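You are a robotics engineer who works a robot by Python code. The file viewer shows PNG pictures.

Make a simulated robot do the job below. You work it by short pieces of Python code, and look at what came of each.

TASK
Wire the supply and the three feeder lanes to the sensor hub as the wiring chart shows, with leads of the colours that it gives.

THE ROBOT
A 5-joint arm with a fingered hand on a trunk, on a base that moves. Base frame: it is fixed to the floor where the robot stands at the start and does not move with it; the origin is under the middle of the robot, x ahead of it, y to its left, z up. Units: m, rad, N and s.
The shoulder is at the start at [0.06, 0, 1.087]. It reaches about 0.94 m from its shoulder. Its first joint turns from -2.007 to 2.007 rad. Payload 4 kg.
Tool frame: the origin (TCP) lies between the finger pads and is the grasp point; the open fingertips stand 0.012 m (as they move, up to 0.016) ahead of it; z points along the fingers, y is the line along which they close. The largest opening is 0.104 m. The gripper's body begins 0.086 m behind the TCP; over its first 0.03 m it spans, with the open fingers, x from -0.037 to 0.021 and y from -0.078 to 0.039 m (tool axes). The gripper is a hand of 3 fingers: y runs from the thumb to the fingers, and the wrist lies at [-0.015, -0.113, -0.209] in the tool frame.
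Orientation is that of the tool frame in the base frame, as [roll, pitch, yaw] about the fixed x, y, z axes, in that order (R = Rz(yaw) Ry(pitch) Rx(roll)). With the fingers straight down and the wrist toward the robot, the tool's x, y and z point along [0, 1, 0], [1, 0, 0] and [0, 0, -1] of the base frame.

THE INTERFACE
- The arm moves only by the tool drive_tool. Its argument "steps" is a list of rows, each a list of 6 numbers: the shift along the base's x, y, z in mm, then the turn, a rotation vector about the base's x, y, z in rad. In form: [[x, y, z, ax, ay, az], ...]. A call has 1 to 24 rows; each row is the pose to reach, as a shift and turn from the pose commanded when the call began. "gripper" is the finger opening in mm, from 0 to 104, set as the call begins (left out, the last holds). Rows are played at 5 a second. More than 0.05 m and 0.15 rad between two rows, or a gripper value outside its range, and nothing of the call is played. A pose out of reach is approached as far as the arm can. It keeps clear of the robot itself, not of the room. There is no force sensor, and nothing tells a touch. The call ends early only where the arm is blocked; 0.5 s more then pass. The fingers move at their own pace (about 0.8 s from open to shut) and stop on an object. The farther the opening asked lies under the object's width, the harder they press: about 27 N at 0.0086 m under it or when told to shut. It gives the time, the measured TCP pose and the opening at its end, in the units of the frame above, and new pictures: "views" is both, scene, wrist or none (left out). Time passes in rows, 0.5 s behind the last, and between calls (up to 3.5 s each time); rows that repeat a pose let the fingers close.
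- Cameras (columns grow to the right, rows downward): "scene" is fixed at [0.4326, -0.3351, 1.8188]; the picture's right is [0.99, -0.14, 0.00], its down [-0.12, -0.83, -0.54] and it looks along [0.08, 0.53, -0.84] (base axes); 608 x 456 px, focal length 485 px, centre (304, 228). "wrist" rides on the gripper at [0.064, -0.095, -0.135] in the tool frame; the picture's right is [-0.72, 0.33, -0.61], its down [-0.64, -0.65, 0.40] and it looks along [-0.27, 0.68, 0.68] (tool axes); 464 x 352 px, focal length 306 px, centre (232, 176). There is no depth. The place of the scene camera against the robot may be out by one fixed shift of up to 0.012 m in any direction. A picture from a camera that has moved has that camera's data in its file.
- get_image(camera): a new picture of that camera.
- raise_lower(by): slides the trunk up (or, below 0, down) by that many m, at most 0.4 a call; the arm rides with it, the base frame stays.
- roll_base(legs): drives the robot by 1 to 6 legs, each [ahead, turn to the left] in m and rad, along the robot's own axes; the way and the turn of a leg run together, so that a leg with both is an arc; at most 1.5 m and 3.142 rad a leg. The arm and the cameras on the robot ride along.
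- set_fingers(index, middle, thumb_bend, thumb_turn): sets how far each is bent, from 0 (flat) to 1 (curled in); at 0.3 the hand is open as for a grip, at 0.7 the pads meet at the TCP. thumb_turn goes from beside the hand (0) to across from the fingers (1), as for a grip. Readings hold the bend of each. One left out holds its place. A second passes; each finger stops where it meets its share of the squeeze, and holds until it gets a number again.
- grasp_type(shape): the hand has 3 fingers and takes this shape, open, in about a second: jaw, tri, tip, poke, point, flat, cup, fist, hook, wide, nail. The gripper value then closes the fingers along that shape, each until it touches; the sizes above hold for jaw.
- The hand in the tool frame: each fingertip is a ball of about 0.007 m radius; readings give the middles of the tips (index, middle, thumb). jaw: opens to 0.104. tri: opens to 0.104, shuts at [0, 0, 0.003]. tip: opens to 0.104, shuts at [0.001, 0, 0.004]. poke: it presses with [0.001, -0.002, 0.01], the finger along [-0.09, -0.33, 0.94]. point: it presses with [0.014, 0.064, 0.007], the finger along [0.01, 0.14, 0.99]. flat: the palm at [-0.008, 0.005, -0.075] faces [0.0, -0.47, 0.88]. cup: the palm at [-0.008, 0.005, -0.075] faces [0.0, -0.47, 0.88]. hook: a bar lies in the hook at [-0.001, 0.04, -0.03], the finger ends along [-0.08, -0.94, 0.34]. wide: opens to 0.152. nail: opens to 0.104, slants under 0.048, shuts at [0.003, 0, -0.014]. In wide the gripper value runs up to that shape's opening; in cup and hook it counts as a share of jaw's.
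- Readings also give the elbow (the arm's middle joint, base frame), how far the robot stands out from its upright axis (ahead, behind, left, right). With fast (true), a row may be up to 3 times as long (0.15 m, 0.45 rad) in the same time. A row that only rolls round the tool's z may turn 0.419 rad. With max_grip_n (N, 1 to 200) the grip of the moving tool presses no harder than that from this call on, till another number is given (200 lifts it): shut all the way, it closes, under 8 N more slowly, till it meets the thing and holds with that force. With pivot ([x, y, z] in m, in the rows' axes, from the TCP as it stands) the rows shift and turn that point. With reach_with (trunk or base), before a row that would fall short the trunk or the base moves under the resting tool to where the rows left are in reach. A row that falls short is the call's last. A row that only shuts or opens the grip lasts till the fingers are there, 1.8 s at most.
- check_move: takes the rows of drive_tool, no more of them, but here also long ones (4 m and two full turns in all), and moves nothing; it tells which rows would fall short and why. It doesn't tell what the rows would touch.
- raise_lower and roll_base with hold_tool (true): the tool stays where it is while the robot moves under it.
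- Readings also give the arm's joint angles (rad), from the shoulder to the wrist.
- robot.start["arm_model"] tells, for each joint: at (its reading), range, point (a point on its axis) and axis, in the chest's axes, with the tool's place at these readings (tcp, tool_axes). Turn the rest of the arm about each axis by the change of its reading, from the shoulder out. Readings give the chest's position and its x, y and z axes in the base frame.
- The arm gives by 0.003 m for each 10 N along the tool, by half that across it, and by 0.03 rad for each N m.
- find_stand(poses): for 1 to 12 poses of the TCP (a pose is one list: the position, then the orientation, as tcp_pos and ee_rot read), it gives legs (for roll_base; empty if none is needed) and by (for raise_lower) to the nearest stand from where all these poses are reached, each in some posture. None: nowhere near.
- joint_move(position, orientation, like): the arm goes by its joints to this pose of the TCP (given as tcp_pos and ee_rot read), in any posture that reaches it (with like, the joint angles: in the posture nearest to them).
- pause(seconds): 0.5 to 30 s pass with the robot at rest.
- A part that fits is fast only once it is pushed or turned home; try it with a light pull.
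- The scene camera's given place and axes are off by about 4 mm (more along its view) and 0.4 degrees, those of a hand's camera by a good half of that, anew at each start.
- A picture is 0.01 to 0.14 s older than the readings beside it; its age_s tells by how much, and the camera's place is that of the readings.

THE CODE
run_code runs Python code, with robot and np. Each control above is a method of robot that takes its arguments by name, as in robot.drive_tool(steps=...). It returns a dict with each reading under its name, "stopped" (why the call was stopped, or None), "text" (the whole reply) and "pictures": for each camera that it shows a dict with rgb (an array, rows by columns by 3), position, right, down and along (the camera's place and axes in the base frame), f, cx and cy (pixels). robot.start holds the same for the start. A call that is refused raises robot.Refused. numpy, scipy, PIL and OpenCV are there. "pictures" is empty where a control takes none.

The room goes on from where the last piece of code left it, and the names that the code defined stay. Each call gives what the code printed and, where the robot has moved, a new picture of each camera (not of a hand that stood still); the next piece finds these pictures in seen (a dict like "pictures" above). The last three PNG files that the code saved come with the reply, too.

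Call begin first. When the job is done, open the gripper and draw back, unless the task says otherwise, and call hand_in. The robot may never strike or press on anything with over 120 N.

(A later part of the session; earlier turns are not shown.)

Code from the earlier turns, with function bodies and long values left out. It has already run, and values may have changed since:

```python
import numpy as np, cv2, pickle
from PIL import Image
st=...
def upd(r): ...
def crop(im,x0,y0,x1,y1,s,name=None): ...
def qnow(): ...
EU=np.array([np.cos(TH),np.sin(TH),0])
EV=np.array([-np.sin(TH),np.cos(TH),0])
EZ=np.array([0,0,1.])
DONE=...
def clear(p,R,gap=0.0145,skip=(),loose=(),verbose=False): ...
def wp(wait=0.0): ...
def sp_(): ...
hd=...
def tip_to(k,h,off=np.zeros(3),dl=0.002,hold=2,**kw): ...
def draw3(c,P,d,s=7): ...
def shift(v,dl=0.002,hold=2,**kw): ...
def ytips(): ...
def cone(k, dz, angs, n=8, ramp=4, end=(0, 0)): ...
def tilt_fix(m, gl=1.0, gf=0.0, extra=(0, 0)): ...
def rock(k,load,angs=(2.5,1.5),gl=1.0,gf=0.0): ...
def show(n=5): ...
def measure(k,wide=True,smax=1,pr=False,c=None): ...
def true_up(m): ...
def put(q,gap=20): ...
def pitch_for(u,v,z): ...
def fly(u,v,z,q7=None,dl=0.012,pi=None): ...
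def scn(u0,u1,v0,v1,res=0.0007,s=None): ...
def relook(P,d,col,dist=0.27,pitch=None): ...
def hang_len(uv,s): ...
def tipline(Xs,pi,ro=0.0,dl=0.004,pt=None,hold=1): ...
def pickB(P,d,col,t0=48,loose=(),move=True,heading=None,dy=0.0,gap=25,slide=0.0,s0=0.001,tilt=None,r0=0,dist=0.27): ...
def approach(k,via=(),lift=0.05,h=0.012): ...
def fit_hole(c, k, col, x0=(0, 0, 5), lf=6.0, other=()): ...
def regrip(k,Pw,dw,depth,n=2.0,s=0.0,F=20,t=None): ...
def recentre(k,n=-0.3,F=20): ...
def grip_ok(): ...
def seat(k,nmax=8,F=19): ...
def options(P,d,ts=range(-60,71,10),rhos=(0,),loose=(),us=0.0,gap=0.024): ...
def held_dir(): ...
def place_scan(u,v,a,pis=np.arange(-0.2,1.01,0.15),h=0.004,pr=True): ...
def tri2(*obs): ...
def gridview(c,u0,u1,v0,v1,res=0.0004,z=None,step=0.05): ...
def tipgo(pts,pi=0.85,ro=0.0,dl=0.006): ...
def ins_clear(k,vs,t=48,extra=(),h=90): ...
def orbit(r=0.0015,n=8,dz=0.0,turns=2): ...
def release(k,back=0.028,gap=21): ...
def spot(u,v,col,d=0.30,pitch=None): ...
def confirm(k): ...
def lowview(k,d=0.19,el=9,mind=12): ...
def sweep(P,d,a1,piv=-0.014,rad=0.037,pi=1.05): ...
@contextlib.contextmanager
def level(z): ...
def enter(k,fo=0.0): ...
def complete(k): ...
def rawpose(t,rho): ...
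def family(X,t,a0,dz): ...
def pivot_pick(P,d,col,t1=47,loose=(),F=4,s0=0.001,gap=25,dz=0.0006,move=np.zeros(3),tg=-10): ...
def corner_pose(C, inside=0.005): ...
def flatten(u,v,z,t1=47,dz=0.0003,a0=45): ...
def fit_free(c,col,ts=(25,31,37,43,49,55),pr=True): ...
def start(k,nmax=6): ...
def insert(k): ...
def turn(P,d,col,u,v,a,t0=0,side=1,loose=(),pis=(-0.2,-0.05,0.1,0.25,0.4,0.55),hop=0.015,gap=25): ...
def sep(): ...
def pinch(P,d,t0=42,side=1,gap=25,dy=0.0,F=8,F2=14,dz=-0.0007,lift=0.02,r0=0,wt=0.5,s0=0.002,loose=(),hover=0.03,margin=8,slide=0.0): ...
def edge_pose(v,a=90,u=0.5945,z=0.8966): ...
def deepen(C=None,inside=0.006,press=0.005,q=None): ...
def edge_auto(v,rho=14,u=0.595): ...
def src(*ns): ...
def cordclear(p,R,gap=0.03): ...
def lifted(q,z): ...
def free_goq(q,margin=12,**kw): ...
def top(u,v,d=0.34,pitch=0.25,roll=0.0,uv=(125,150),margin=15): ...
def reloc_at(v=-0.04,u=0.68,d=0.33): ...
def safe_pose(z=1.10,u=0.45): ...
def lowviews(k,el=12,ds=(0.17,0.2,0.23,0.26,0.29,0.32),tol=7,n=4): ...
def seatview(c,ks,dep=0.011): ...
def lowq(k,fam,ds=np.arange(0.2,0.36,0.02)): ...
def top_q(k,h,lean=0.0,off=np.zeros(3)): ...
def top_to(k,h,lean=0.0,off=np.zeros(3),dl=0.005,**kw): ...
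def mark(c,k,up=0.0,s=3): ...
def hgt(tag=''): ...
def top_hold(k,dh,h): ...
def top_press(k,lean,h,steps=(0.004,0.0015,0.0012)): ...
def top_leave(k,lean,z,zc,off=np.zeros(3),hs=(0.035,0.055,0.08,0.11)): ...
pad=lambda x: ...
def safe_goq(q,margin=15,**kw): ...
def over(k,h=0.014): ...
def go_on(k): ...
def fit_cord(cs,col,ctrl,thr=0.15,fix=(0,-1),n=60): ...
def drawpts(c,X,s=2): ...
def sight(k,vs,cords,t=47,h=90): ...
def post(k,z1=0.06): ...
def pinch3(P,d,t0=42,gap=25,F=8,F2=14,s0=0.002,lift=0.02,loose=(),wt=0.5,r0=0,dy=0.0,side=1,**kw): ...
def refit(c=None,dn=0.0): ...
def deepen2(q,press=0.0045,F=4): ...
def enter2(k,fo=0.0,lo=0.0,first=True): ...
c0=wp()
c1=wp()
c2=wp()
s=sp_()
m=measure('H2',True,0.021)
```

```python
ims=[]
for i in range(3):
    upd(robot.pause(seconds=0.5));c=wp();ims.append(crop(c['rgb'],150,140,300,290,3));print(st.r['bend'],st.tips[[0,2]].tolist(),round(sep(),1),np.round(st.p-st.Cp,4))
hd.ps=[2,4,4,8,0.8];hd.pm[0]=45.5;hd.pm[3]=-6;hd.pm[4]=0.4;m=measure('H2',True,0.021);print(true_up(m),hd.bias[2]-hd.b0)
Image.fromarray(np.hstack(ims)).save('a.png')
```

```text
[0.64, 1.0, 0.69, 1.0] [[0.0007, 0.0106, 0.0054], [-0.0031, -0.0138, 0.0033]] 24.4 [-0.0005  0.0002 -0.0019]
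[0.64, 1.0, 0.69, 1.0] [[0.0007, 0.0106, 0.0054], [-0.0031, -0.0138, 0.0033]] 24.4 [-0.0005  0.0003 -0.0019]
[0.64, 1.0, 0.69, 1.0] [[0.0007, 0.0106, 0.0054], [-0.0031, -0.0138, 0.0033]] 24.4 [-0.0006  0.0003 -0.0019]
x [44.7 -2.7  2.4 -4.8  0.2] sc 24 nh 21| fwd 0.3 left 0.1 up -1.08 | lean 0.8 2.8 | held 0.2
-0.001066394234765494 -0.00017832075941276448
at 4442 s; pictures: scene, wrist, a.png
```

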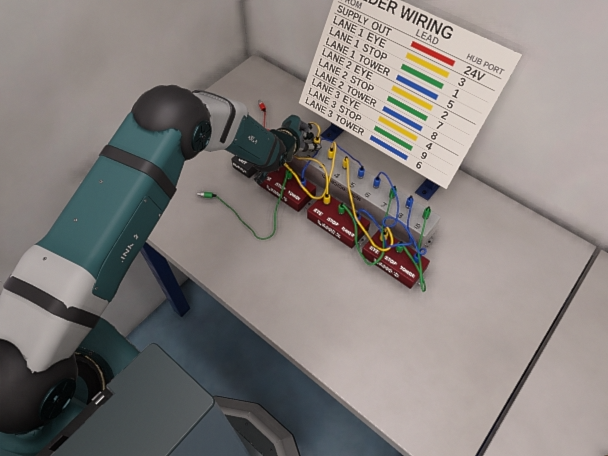

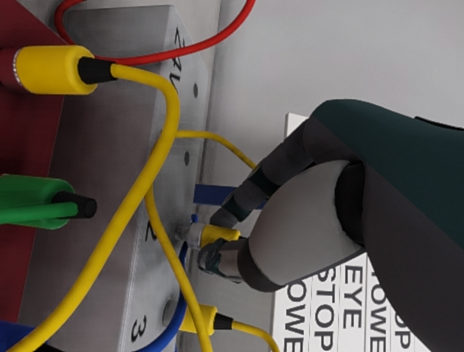

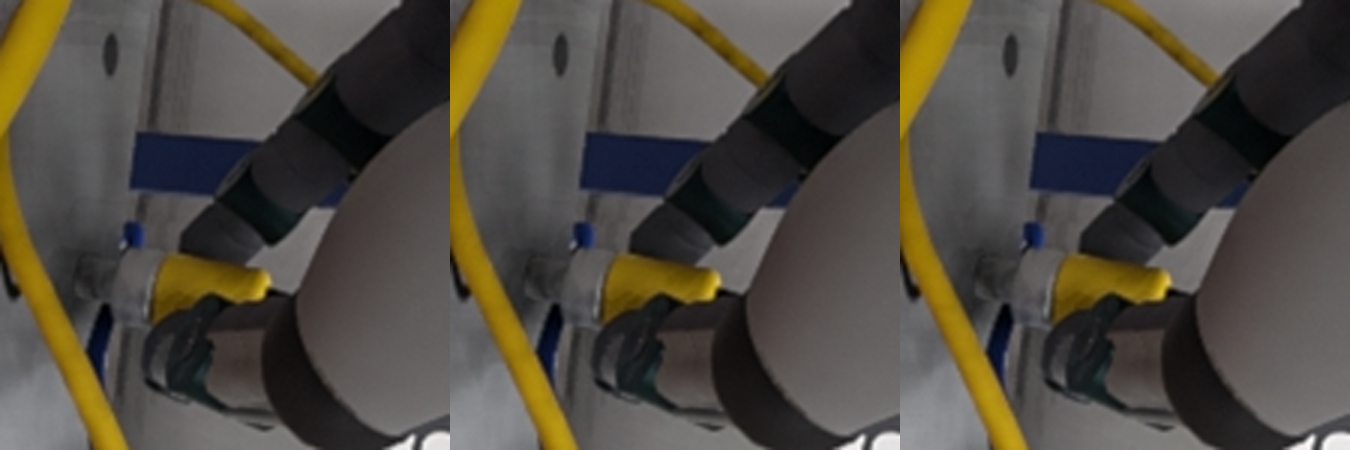

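```python
code='''
def start2(k,nmax=7,nmin=-3.6):
    hd.ims=[]
    for i in range(nmax):
        u0=true_up(hd.m)
        if u0<-0.0042 or hd.sc<8 or hd.x[1]<nmin: break
        ld=hd.bias[2]-hd.b0;tilt_fix(hd.m)
        if ld<0.0008: shift(-0.001*EZ,dl=0.001)
        else:
            if u0<-0.0036: break
            cone(k,max(0.0002,0.0018-ld),(1.5,))
        m=measure(k,True,0.021);hd.ims.append(m['im']);print('   true up %.2f load %.1f sep %.1f'%(true_up(m)*1e3,(hd.bias[2]-hd.b0)*1e3,sep()),st.tips[[0,2],0])
    show(7);return true_up(hd.m)<-0.0031 and hd.sc>=8
'''
open('lib77.py','w').write(code);exec(code)
hd.ps=[1,3,4,6,0.5];hd.pm[0]=45;print(start2('H2'))
```

```text
x [44.7 -2.7  2.6 -3.3  0.3] sc 22 nh 21| fwd 1.6 left 0.0 up -1.13 | lean 2.0 1.4 | held 0.9
   true up -0.88 load 0.5 sep 24.4 [ 0.0007 -0.0031]
x [ 45.1   2.4   2.  -16.3   0.7] sc 23 nh 19| fwd -4.9 left -0.3 up -2.13 | lean -4.8 -10.9 | held 1.1
   true up -3.07 load 0.7 sep 18.0 [ 0.0097 -0.0031]
x [44.5 -2.7  3.9 -2.9  0.3] sc 25 nh 20| fwd 1.7 left 0.1 up -1.38 | lean 2.7 10.5 | held 1.0
   true up -1.16 load 0.6 sep 22.3 [ 0.0001 -0.0026]
x [44.6 -2.4  2.8 -1.6  0.2] sc 23 nh 17| fwd 1.8 left -0.2 up -3.55 | lean 3.5 1.0 | held 0.9
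   true up -3.39 load 0.6 sep 23.6 [ 0.0008 -0.0018]
x [44.7 -2.6  4.  -2.8  0.3] sc 21 nh 17| fwd 1.7 left -0.3 up -3.65 | lean 2.9 -1.2 | held 0.6
   true up -3.46 load 0.3 sep 21.6 [ 0.0007 -0.0038]
x [44.8 -2.7  4.1 -2.4  0.3] sc 21 nh 17| fwd 1.6 left -0.3 up -3.82 | lean 3.3 0.2 | held 1.4
   true up -3.67 load 1.0 sep 21.6 [ 0.0007 -0.0038]
True
at 4461 s; pictures: scene, wrist, a.png
```

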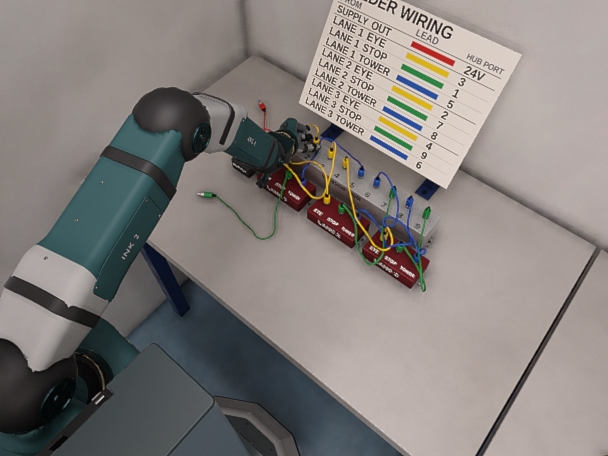

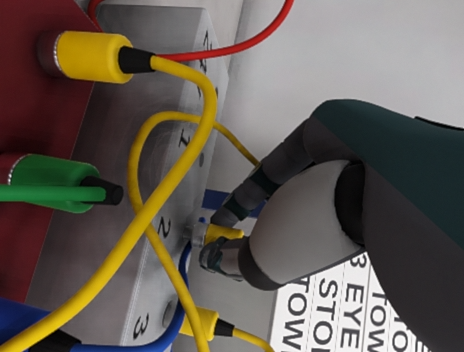

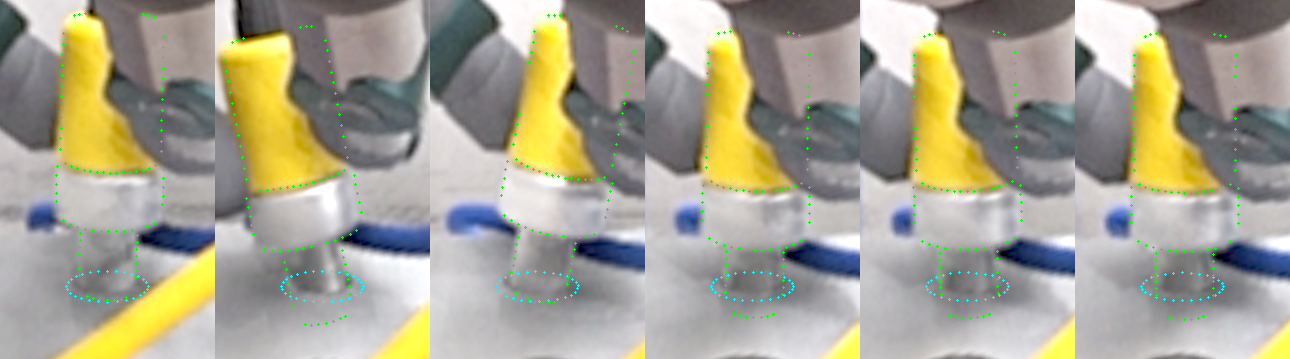

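```python
hd.ims=[]
for i in range(3):
    m=rock('H2',0.0015,(1.5,),gf=0.5);print(sep(),st.tips[[0,2],0])
    if true_up(m)<-0.0048 or hd.sc<9 or hd.x[1]<-4 or hd.x[2]>6: break
show(4)
```

```text
x [44.9 -0.3  3.6 -7.   0.5] sc 25 nh 19| fwd -0.4 left 0.0 up -4.57 | lean -0.7 -3.8 | held 2.6
   true up -4.63 load 2.3 nh 19
22.6 [ 0.0058 -0.0004]
x [44.8 -1.9  4.6 -2.2  0.3] sc 20 nh 21| fwd 1.0 left 0.8 up -5.00 | lean 2.1 3.8 | held 1.6
   true up -4.90 load 1.3 nh 21
22.3 [ 0.001  -0.0018]
at 4468 s; pictures: scene, wrist, a.png
```

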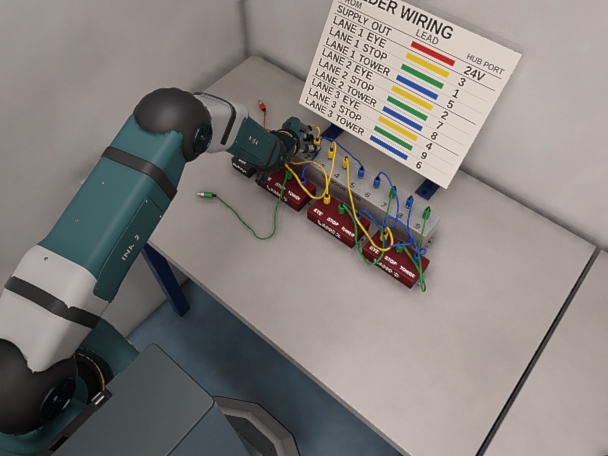

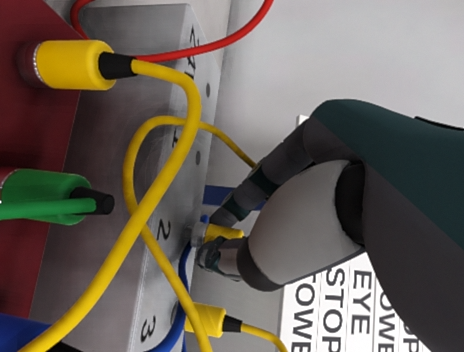

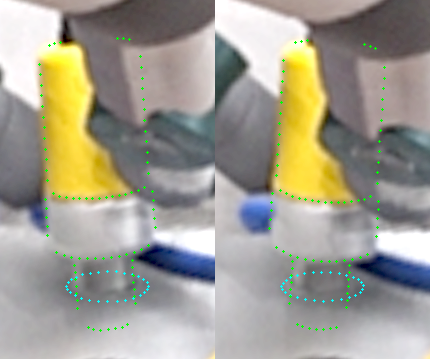

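```python
print(clear(st.Cp,st.CR,0.0145)[:4],np.round(qnow(),2))
hd.ims=[];m=recentre('H2');print(true_up(m),sep(),st.tips[[0,2]].tolist(),clear(st.Cp,st.CR,0.0145)[:3]);show(4)
```

```text
[(8.5, 'tips', 'HUB'), (18.0, 'thumb', 'HUB'), (19.3, 'tips', 'plugH3'), (19.7, 'fing', 'HUB')] [ 1.33  1.21  1.36 -0.49 -0.93]
in hole: top leans fwd 3.4 left -2.3 depth 5.6 off -0.0 sc 33
x [45.2 -0.1  0.3  0.7  0.2] sc 29 nh 17| fwd 0.2 left 0.5 up -5.52 | lean -2.9 2.2 | held 0.1
x [45.2 -0.1  0.3  0.4  0.1] sc 29 nh 18| fwd 0.0 left 0.3 up -5.10 | lean 0.2 0.0 | held 0.6
-0.005121419897918912 20.9 [[0.0009, 0.0093, 0.0038], [-0.0002, -0.0116, 0.0033]] [(15.6, 'tips', 'HUB'), (18.5, 'tips', 'plugH3'), (22.4, 'fing', 'HUB')]
at 4474 s; pictures: scene, wrist, a.png
```

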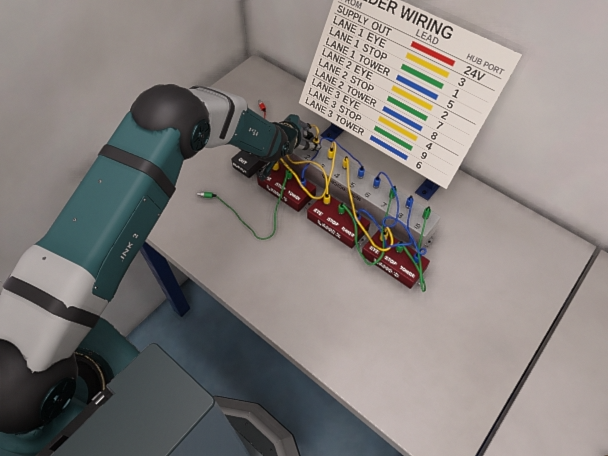

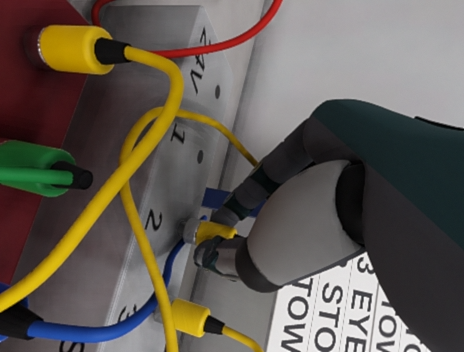

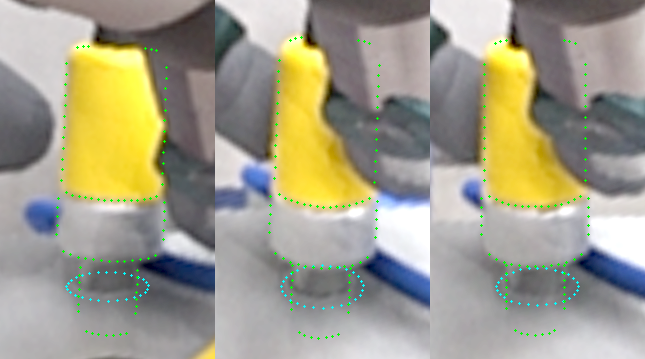

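```python
src('complete','seat','finish','release','confirm')
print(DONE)
```

```text
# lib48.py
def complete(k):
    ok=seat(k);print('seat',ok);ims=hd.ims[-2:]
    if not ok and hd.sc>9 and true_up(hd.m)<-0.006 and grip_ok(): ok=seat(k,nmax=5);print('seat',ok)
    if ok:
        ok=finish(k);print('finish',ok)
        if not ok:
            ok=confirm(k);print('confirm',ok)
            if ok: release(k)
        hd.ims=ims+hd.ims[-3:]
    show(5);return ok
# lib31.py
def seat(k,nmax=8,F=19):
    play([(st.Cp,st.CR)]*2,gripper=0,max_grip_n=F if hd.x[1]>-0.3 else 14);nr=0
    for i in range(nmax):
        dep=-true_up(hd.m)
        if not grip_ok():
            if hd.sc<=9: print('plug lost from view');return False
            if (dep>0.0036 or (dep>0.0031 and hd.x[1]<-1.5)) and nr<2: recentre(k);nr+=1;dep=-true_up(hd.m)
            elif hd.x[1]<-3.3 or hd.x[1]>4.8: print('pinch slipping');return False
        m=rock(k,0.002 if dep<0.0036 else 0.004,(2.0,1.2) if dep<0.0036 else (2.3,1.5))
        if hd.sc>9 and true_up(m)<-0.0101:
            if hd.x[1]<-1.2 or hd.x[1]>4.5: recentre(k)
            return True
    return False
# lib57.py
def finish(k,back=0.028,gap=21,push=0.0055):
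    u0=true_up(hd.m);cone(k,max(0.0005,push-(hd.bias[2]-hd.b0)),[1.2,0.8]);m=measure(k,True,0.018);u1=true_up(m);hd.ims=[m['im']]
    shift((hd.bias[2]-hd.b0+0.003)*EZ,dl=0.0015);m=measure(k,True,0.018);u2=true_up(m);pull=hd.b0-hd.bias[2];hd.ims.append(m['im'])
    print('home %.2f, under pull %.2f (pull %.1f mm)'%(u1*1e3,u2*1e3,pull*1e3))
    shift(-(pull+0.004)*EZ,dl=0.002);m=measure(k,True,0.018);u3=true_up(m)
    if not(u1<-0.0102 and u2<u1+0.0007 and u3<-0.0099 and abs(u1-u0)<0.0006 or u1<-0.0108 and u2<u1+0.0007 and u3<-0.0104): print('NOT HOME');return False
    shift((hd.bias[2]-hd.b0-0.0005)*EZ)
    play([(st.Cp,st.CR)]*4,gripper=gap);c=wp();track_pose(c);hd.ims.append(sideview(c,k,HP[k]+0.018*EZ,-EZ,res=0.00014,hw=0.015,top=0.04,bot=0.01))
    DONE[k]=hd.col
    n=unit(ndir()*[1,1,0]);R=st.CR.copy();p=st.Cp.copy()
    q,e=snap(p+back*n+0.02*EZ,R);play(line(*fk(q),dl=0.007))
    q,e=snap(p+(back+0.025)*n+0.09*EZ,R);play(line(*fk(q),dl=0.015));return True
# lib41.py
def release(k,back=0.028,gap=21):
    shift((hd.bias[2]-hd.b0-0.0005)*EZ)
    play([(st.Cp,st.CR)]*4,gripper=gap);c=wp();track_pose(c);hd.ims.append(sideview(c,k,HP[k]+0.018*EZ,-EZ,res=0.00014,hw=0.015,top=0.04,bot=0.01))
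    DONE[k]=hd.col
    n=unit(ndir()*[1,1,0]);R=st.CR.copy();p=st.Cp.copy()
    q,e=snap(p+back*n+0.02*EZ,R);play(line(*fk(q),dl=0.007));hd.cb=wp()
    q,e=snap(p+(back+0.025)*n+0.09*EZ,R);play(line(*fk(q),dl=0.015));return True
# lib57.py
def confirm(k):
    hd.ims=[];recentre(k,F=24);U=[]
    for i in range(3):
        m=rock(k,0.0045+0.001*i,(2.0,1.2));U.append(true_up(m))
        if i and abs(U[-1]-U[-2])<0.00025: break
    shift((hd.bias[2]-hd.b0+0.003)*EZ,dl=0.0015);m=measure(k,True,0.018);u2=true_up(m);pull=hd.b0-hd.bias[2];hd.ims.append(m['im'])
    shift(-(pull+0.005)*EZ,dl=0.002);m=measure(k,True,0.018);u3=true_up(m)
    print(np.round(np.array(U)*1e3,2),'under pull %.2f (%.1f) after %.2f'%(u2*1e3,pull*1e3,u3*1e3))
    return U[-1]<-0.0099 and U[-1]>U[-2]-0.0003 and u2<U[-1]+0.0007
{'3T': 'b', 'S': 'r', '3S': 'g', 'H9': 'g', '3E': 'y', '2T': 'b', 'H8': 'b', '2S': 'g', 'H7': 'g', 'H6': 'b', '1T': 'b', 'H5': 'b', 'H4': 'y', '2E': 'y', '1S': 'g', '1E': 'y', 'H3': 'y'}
at 4474 s; pictures: none, as the robot has not moved
```

```python
k='H2'
ok=seat(k);print('seat',ok, true_up(hd.m), hd.x, hd.sc)
show(5)
```

```text
x [45.1 -0.4  1.5 -1.1  0.2] sc 21 nh 19| fwd 0.1 left 0.4 up -5.57 | lean -0.2 -1.4 | held 3.4
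   true up -5.52 load 3.3 nh 19
in hole: top leans fwd 2.6 left 1.2 depth 6.1 off 0.1 sc 39
x [45.5  0.7  0.2 -0.9 -0. ] sc 29 nh 17| fwd -0.6 left 0.2 up -5.78 | lean -2.8 -2.5 | held 0.5
x [45.5  0.9  0.3 -1.5 -0. ] sc 29 nh 17| fwd -1.1 left 0.1 up -5.32 | lean -0.9 -1.8 | held 0.8
x [45.7  0.9  1.7 -2.6  0. ] sc 24 nh 18| fwd -1.3 left 0.3 up -5.80 | lean -0.8 -0.8 | held 3.7
   true up -6.19 load 3.2 nh 18
x [45.4  1.1  2.1 -4.1 -0. ] sc 21 nh 19| fwd -2.3 left 0.3 up -6.23 | lean -1.7 -1.1 | held 4.6
   true up -6.84 load 4.1 nh 19
x [45.4  1.1  2.3 -6.3 -0. ] sc 20 nh 19| fwd -3.1 left -0.2 up -6.48 | lean -3.1 -2.0 | held 5.0
   true up -7.22 load 4.5 nh 19
x [45.4  1.5  2.6 -5.1 -0. ] sc 19 nh 19| fwd -3.1 left 0.9 up -6.56 | lean -2.3 1.1 | held 5.1
   true up -7.37 load 4.6 nh 19
x [45.6  1.2  2.9 -5.9  0. ] sc 20 nh 19| fwd -2.3 left 0.1 up -6.59 | lean -2.5 -0.7 | held 5.2
   true up -7.11 load 4.8 nh 19
x [45.7  1.1  3.2 -6.3  0. ] sc 19 nh 19| fwd -2.4 left 0.1 up -6.63 | lean -2.6 -0.4 | held 5.5
   true up -7.18 load 5.0 nh 19
x [45.6  1.2  3.3 -6.6 -0. ] sc 20 nh 19| fwd -2.7 left -0.0 up -6.58 | lean -2.9 -0.3 | held 5.9
   true up -7.19 load 5.4 nh 19
seat False -0.007186933223701953 [45.6194  1.1927  3.3117 -6.5786 -0.0316] 19.537912303474375
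at 4517 s; pictures: scene, wrist, a.png
```

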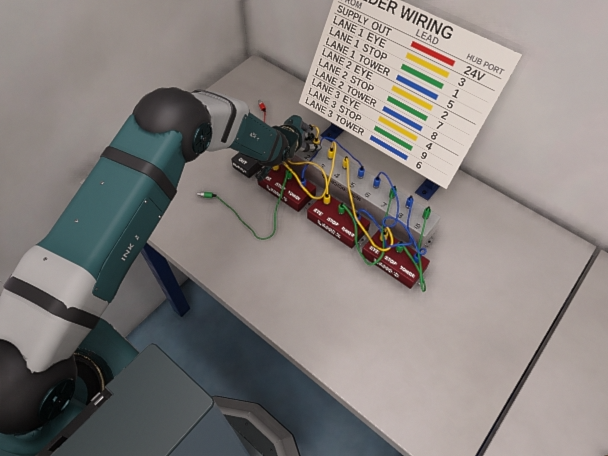

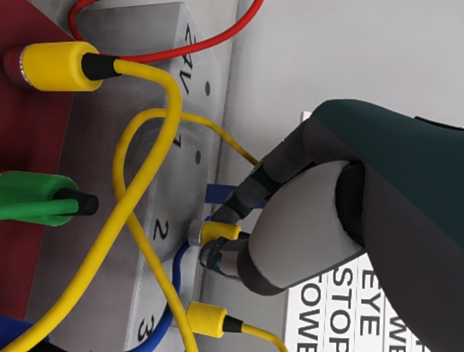

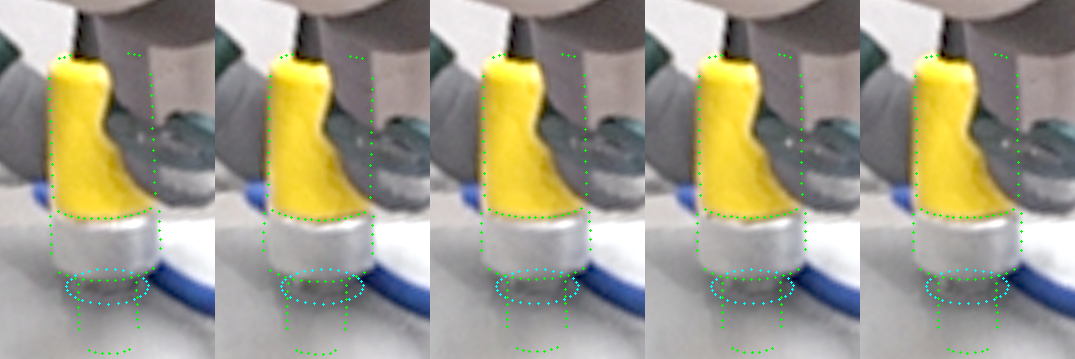

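```python
src('crop','shift','rock','cone','recentre')
c=seen['wrist'];s=seen['scene']
from PIL import Image
import cv2
a=cv2.resize(c['rgb'][170:352,120:300],None,fx=5,fy=5,interpolation=cv2.INTER_CUBIC)
Image.fromarray(np.ascontiguousarray(np.rot90(a,1))).save('a.png')
b=cv2.resize(s['rgb'][100:260,250:420],None,fx=6,fy=6,interpolation=cv2.INTER_CUBIC)
Image.fromarray(b).save('b.png')
```

```text
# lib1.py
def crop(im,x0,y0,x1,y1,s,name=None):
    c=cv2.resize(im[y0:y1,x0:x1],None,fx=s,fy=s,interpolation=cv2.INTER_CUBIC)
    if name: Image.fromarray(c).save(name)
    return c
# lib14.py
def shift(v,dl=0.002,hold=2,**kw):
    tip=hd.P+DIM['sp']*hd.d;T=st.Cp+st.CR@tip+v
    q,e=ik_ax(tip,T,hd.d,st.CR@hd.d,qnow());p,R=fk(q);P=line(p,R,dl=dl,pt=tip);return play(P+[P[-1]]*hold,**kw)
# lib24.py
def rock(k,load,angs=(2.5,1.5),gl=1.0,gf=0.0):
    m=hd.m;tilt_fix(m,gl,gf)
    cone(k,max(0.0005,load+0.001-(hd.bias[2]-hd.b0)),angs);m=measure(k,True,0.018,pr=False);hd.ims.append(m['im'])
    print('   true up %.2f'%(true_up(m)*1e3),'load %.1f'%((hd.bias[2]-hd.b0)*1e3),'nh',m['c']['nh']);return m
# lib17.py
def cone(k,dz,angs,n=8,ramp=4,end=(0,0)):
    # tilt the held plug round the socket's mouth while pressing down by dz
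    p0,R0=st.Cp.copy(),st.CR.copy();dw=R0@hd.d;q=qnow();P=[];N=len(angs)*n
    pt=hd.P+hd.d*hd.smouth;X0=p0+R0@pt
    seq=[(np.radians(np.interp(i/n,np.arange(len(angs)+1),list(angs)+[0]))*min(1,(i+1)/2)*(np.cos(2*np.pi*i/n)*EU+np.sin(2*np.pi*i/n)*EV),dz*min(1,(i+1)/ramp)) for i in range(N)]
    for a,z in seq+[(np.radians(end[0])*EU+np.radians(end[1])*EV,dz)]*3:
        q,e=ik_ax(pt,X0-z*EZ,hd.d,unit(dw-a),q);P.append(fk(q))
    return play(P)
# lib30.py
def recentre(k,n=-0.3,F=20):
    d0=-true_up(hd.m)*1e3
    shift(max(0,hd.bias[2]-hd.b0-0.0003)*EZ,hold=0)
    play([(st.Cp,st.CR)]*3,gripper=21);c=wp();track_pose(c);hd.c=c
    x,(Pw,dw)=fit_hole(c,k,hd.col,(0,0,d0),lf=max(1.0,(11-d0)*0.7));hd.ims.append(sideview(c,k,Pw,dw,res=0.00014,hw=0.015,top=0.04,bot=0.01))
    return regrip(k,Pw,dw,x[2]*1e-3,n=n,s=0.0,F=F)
at 4517 s; pictures: a.png, b.png
```

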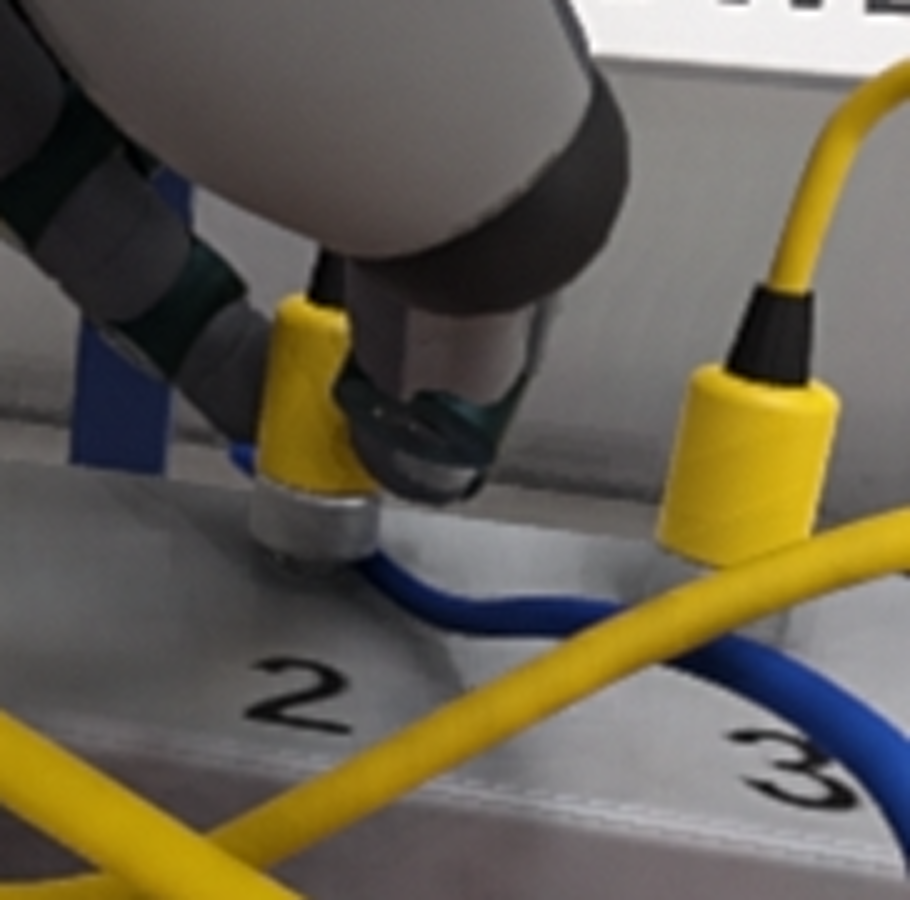

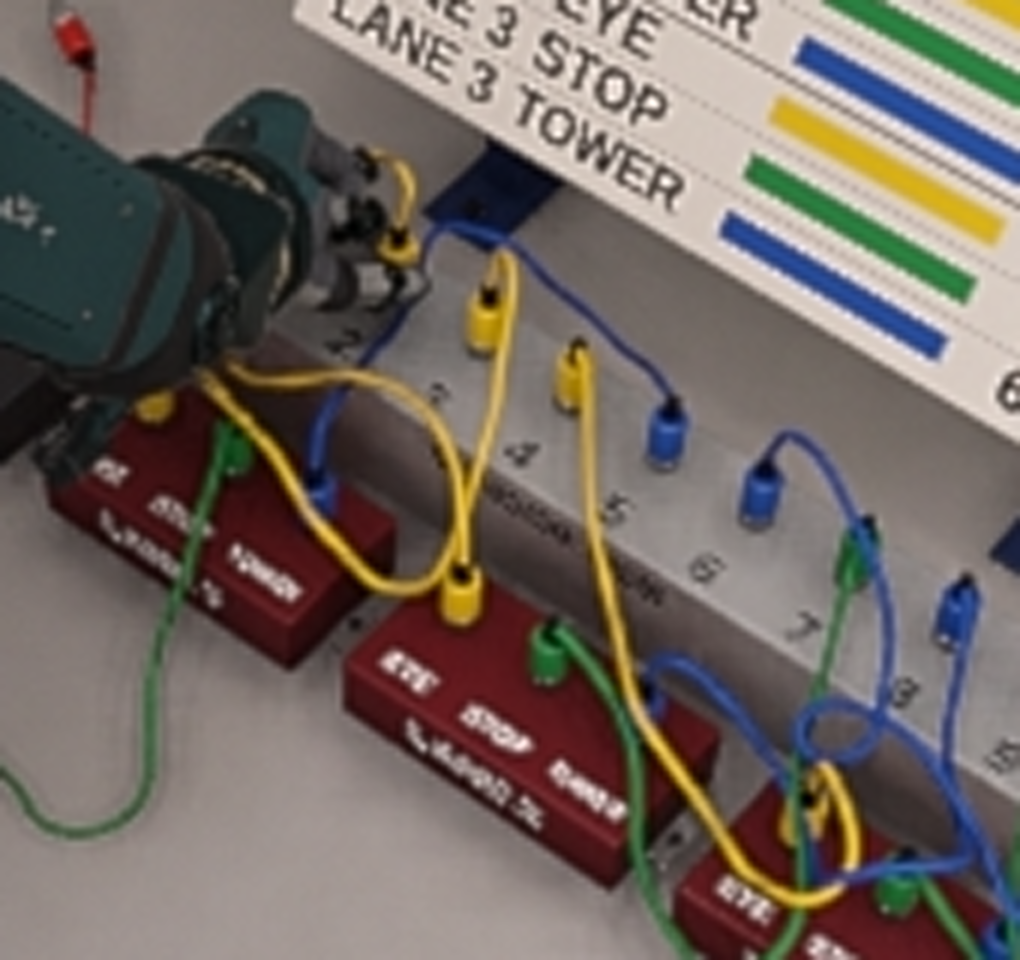

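```python
shift((hd.bias[2]-hd.b0)*EZ,dl=0.002);m=measure(k,True,0.018);print(true_up(m),hd.bias[2]-hd.b0)
hd.ims=[m['im']]
shift(0.0015*EZ,dl=0.0015);m=measure(k,True,0.018);print(true_up(m),hd.bias[2]-hd.b0);hd.ims.append(m['im'])
show(5)
c=wp(0.5)
a=cv2.resize(c['rgb'][170:352,120:300],None,fx=5,fy=5,interpolation=cv2.INTER_CUBIC)
Image.fromarray(np.ascontiguousarray(np.rot90(a,1))).save('b.png')
```

```text
x [45.5  1.5  2.5 -6.5  0. ] sc 23 nh 18| fwd -2.9 left 0.1 up -6.74 | lean -3.3 -0.1 | held 1.1
-0.007388437833632994 0.0006714469525935796
x [45.5  1.6  2.1 -5.9 -0. ] sc 19 nh 18| fwd -3.6 left -0.1 up -6.38 | lean -3.0 0.2 | held 0.4
-0.0073323747575811515 -0.00010267332093794046
at 4519 s; pictures: scene, wrist, a.png, b.png
```

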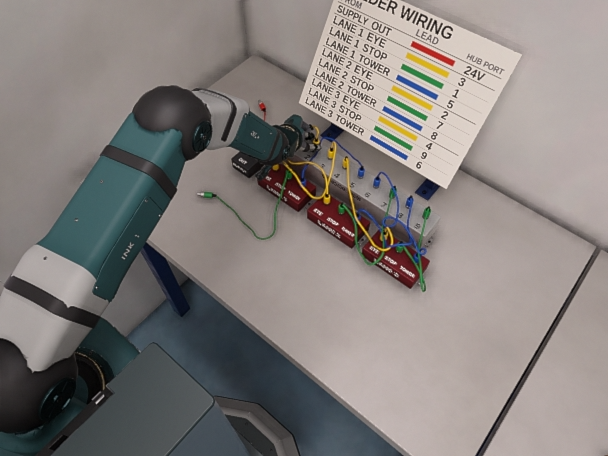

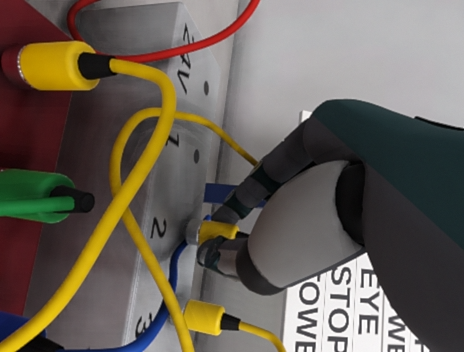

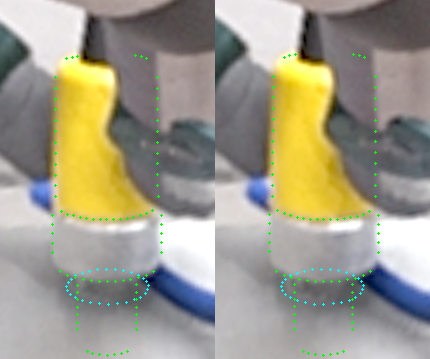

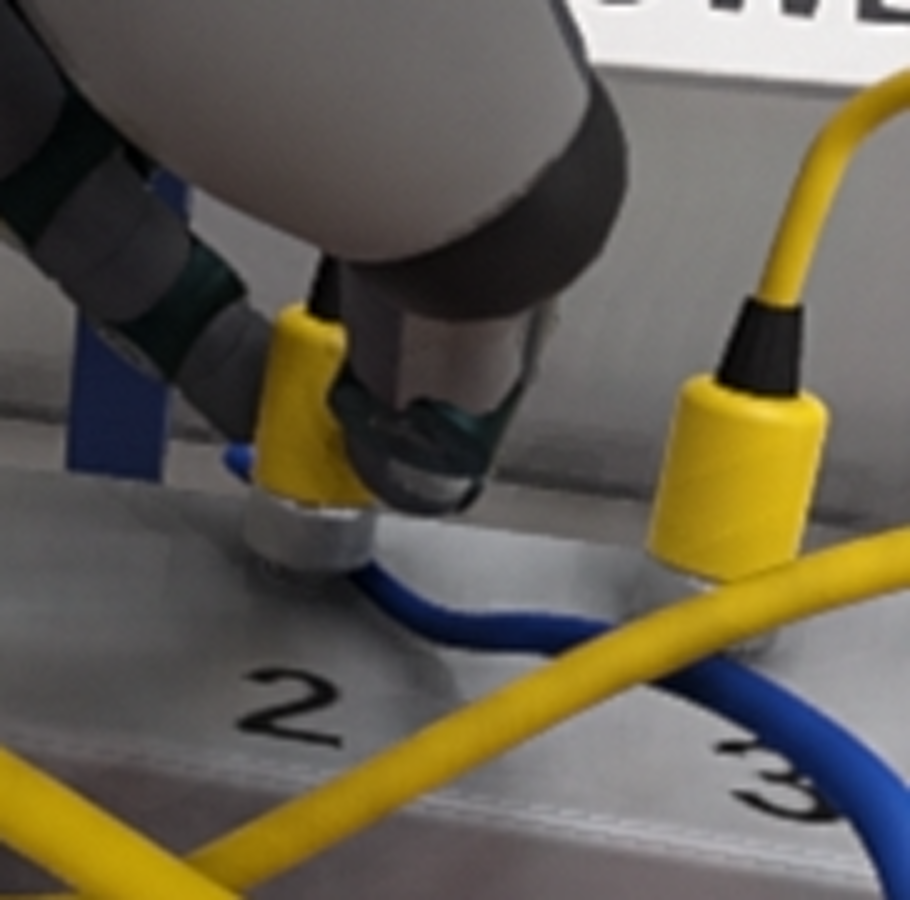

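```python
cone(k,-0.002,[1.2,0.8]);m=measure(k,True,0.018);print(true_up(m),hd.bias[2]-hd.b0)
hd.ims=[m['im']]
show(5)
c=wp(0.5)
a=cv2.resize(c['rgb'][170:352,120:300],None,fx=5,fy=5,interpolation=cv2.INTER_CUBIC)
Image.fromarray(np.ascontiguousarray(np.rot90(a,1))).save('b.png')
src('top_q','top_to','top_press','top_leave','tipgo','mark','hgt')
```

```text
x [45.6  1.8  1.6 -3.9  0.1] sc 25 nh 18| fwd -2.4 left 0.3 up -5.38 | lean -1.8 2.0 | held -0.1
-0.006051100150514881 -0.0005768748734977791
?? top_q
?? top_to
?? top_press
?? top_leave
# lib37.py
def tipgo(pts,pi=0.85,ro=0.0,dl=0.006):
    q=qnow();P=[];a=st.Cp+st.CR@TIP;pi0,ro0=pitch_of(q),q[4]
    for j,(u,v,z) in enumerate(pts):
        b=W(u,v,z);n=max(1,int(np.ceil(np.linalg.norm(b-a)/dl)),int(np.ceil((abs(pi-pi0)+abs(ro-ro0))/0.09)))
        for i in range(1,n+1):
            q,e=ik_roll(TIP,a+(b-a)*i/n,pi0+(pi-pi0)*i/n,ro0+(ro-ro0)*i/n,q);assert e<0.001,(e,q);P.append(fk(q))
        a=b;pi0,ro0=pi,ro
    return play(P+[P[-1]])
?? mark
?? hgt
at 4524 s; pictures: scene, wrist, a.png, b.png
```

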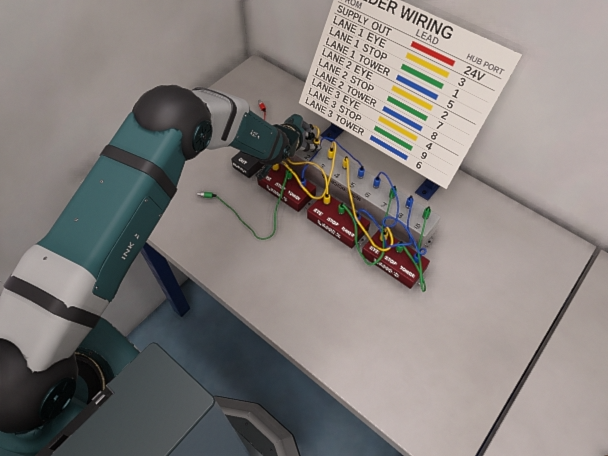

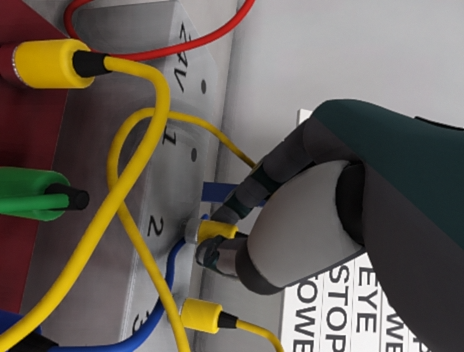

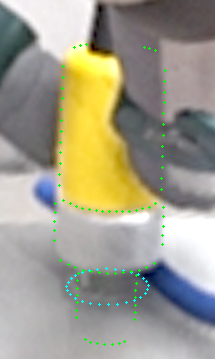

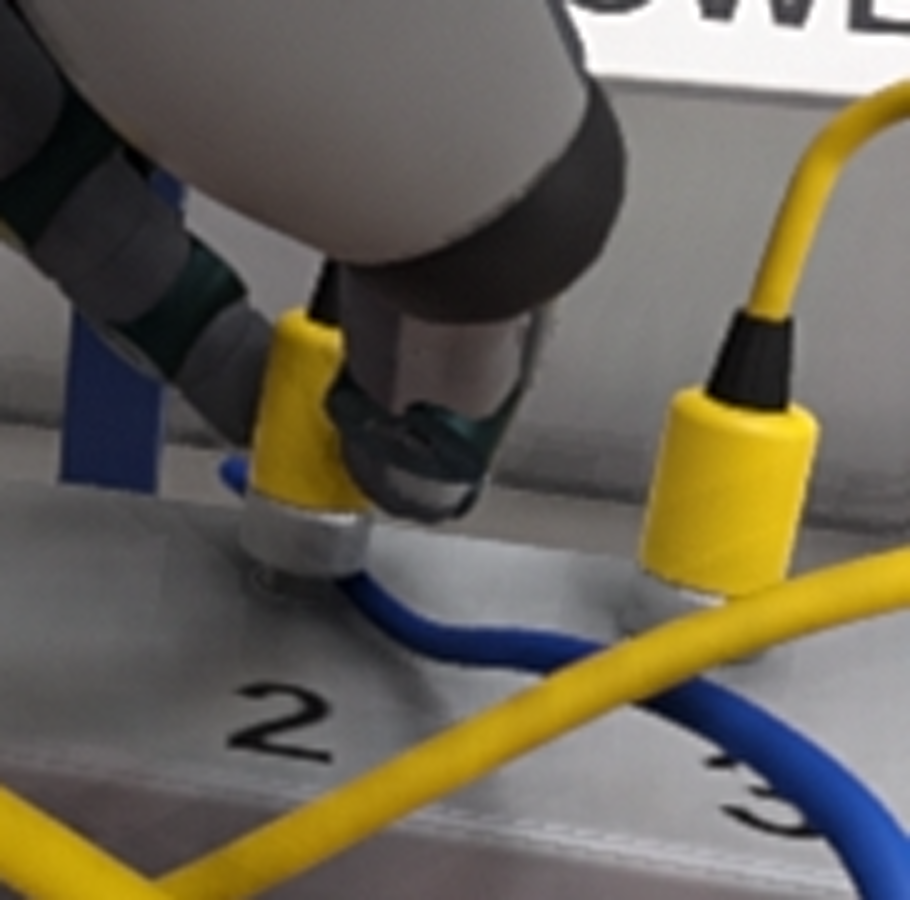

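```python
import inspect
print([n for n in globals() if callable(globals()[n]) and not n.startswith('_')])
print(st.__dict__.keys())
print(st.r.keys() if hasattr(st,'r') else None)
src('wp','sp_','gridview','play','sep','ndir','regrip')
```

```text
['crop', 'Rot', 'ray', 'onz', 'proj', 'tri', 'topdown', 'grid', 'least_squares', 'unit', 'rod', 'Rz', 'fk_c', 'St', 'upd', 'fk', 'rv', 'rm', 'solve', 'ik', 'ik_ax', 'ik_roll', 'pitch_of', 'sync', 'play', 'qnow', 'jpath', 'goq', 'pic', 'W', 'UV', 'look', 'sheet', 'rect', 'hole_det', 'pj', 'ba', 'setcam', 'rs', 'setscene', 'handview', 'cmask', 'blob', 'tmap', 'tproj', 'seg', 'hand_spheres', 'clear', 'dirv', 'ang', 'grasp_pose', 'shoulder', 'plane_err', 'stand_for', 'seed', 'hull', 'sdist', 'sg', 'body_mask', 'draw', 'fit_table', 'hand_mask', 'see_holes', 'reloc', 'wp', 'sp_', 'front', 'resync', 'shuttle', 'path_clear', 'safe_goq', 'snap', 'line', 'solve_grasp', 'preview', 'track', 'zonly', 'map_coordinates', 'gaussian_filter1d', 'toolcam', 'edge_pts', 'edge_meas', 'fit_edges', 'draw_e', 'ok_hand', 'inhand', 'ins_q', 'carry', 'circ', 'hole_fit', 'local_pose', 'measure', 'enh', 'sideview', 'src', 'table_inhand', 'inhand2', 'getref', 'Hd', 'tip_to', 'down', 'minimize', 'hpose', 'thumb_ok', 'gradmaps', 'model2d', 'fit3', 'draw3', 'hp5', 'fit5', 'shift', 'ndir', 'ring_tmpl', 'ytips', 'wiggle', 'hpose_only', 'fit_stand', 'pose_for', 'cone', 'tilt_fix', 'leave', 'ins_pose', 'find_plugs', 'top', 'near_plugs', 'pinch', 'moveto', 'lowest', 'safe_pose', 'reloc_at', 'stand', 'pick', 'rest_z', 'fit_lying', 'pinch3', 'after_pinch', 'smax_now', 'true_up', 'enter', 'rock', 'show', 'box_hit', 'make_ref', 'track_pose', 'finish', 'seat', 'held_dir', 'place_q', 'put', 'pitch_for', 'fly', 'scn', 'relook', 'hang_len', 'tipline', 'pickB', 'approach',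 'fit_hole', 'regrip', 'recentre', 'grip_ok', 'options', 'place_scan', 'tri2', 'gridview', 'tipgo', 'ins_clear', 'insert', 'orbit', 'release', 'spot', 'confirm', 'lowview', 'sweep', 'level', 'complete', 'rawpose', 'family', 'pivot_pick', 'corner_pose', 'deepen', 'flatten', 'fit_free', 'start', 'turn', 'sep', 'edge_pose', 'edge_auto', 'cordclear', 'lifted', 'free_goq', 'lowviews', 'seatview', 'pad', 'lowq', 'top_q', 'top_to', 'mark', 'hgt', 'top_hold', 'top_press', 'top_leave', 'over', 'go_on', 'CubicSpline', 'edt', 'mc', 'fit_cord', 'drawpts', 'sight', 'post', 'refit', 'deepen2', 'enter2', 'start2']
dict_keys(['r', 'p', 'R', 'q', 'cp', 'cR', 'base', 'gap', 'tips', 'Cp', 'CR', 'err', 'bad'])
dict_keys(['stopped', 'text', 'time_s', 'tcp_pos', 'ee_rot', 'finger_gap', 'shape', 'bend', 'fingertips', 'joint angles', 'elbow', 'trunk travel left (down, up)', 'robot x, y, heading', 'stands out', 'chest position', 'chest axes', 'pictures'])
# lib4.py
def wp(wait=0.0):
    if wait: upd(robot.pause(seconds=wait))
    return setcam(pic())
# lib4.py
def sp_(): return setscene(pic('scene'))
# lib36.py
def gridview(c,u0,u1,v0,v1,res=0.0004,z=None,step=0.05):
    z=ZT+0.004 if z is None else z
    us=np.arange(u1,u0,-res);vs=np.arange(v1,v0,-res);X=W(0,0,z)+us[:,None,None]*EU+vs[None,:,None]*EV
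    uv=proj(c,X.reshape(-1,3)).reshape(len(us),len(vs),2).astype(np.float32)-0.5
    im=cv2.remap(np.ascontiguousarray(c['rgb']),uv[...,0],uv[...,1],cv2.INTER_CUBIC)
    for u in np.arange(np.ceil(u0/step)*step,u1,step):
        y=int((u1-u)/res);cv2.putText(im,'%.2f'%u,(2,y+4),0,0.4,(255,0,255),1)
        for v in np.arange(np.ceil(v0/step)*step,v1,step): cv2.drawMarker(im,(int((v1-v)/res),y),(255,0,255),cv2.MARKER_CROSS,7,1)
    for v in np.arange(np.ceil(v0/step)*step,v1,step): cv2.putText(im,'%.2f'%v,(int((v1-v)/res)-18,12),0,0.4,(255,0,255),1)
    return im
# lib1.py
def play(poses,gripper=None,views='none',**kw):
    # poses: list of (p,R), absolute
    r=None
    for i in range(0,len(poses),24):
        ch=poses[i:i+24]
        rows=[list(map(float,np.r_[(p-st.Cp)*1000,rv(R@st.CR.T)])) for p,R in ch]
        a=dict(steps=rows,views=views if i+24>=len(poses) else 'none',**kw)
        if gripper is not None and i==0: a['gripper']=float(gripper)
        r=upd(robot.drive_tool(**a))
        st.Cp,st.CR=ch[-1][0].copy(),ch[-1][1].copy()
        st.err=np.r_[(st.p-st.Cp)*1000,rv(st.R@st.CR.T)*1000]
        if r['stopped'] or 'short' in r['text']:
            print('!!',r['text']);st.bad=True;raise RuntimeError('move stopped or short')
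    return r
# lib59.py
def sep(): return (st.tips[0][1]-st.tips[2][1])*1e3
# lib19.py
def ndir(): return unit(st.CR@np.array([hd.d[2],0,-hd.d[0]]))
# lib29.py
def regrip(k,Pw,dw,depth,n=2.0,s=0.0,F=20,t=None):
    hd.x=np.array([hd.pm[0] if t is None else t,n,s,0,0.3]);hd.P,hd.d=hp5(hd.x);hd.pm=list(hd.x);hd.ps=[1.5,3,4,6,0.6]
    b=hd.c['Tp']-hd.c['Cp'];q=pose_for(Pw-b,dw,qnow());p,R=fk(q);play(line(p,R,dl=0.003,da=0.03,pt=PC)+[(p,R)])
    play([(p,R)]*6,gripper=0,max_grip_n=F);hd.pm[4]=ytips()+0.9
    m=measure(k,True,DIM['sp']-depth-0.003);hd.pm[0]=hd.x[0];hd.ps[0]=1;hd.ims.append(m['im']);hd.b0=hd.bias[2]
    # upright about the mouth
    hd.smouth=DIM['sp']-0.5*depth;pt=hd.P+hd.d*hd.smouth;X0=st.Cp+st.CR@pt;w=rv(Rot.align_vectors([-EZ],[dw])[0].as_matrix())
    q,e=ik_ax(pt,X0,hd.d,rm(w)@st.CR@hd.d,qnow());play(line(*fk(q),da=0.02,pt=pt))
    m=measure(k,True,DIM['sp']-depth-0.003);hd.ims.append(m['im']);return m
at 4524 s; pictures: none, as the robot has not moved
```

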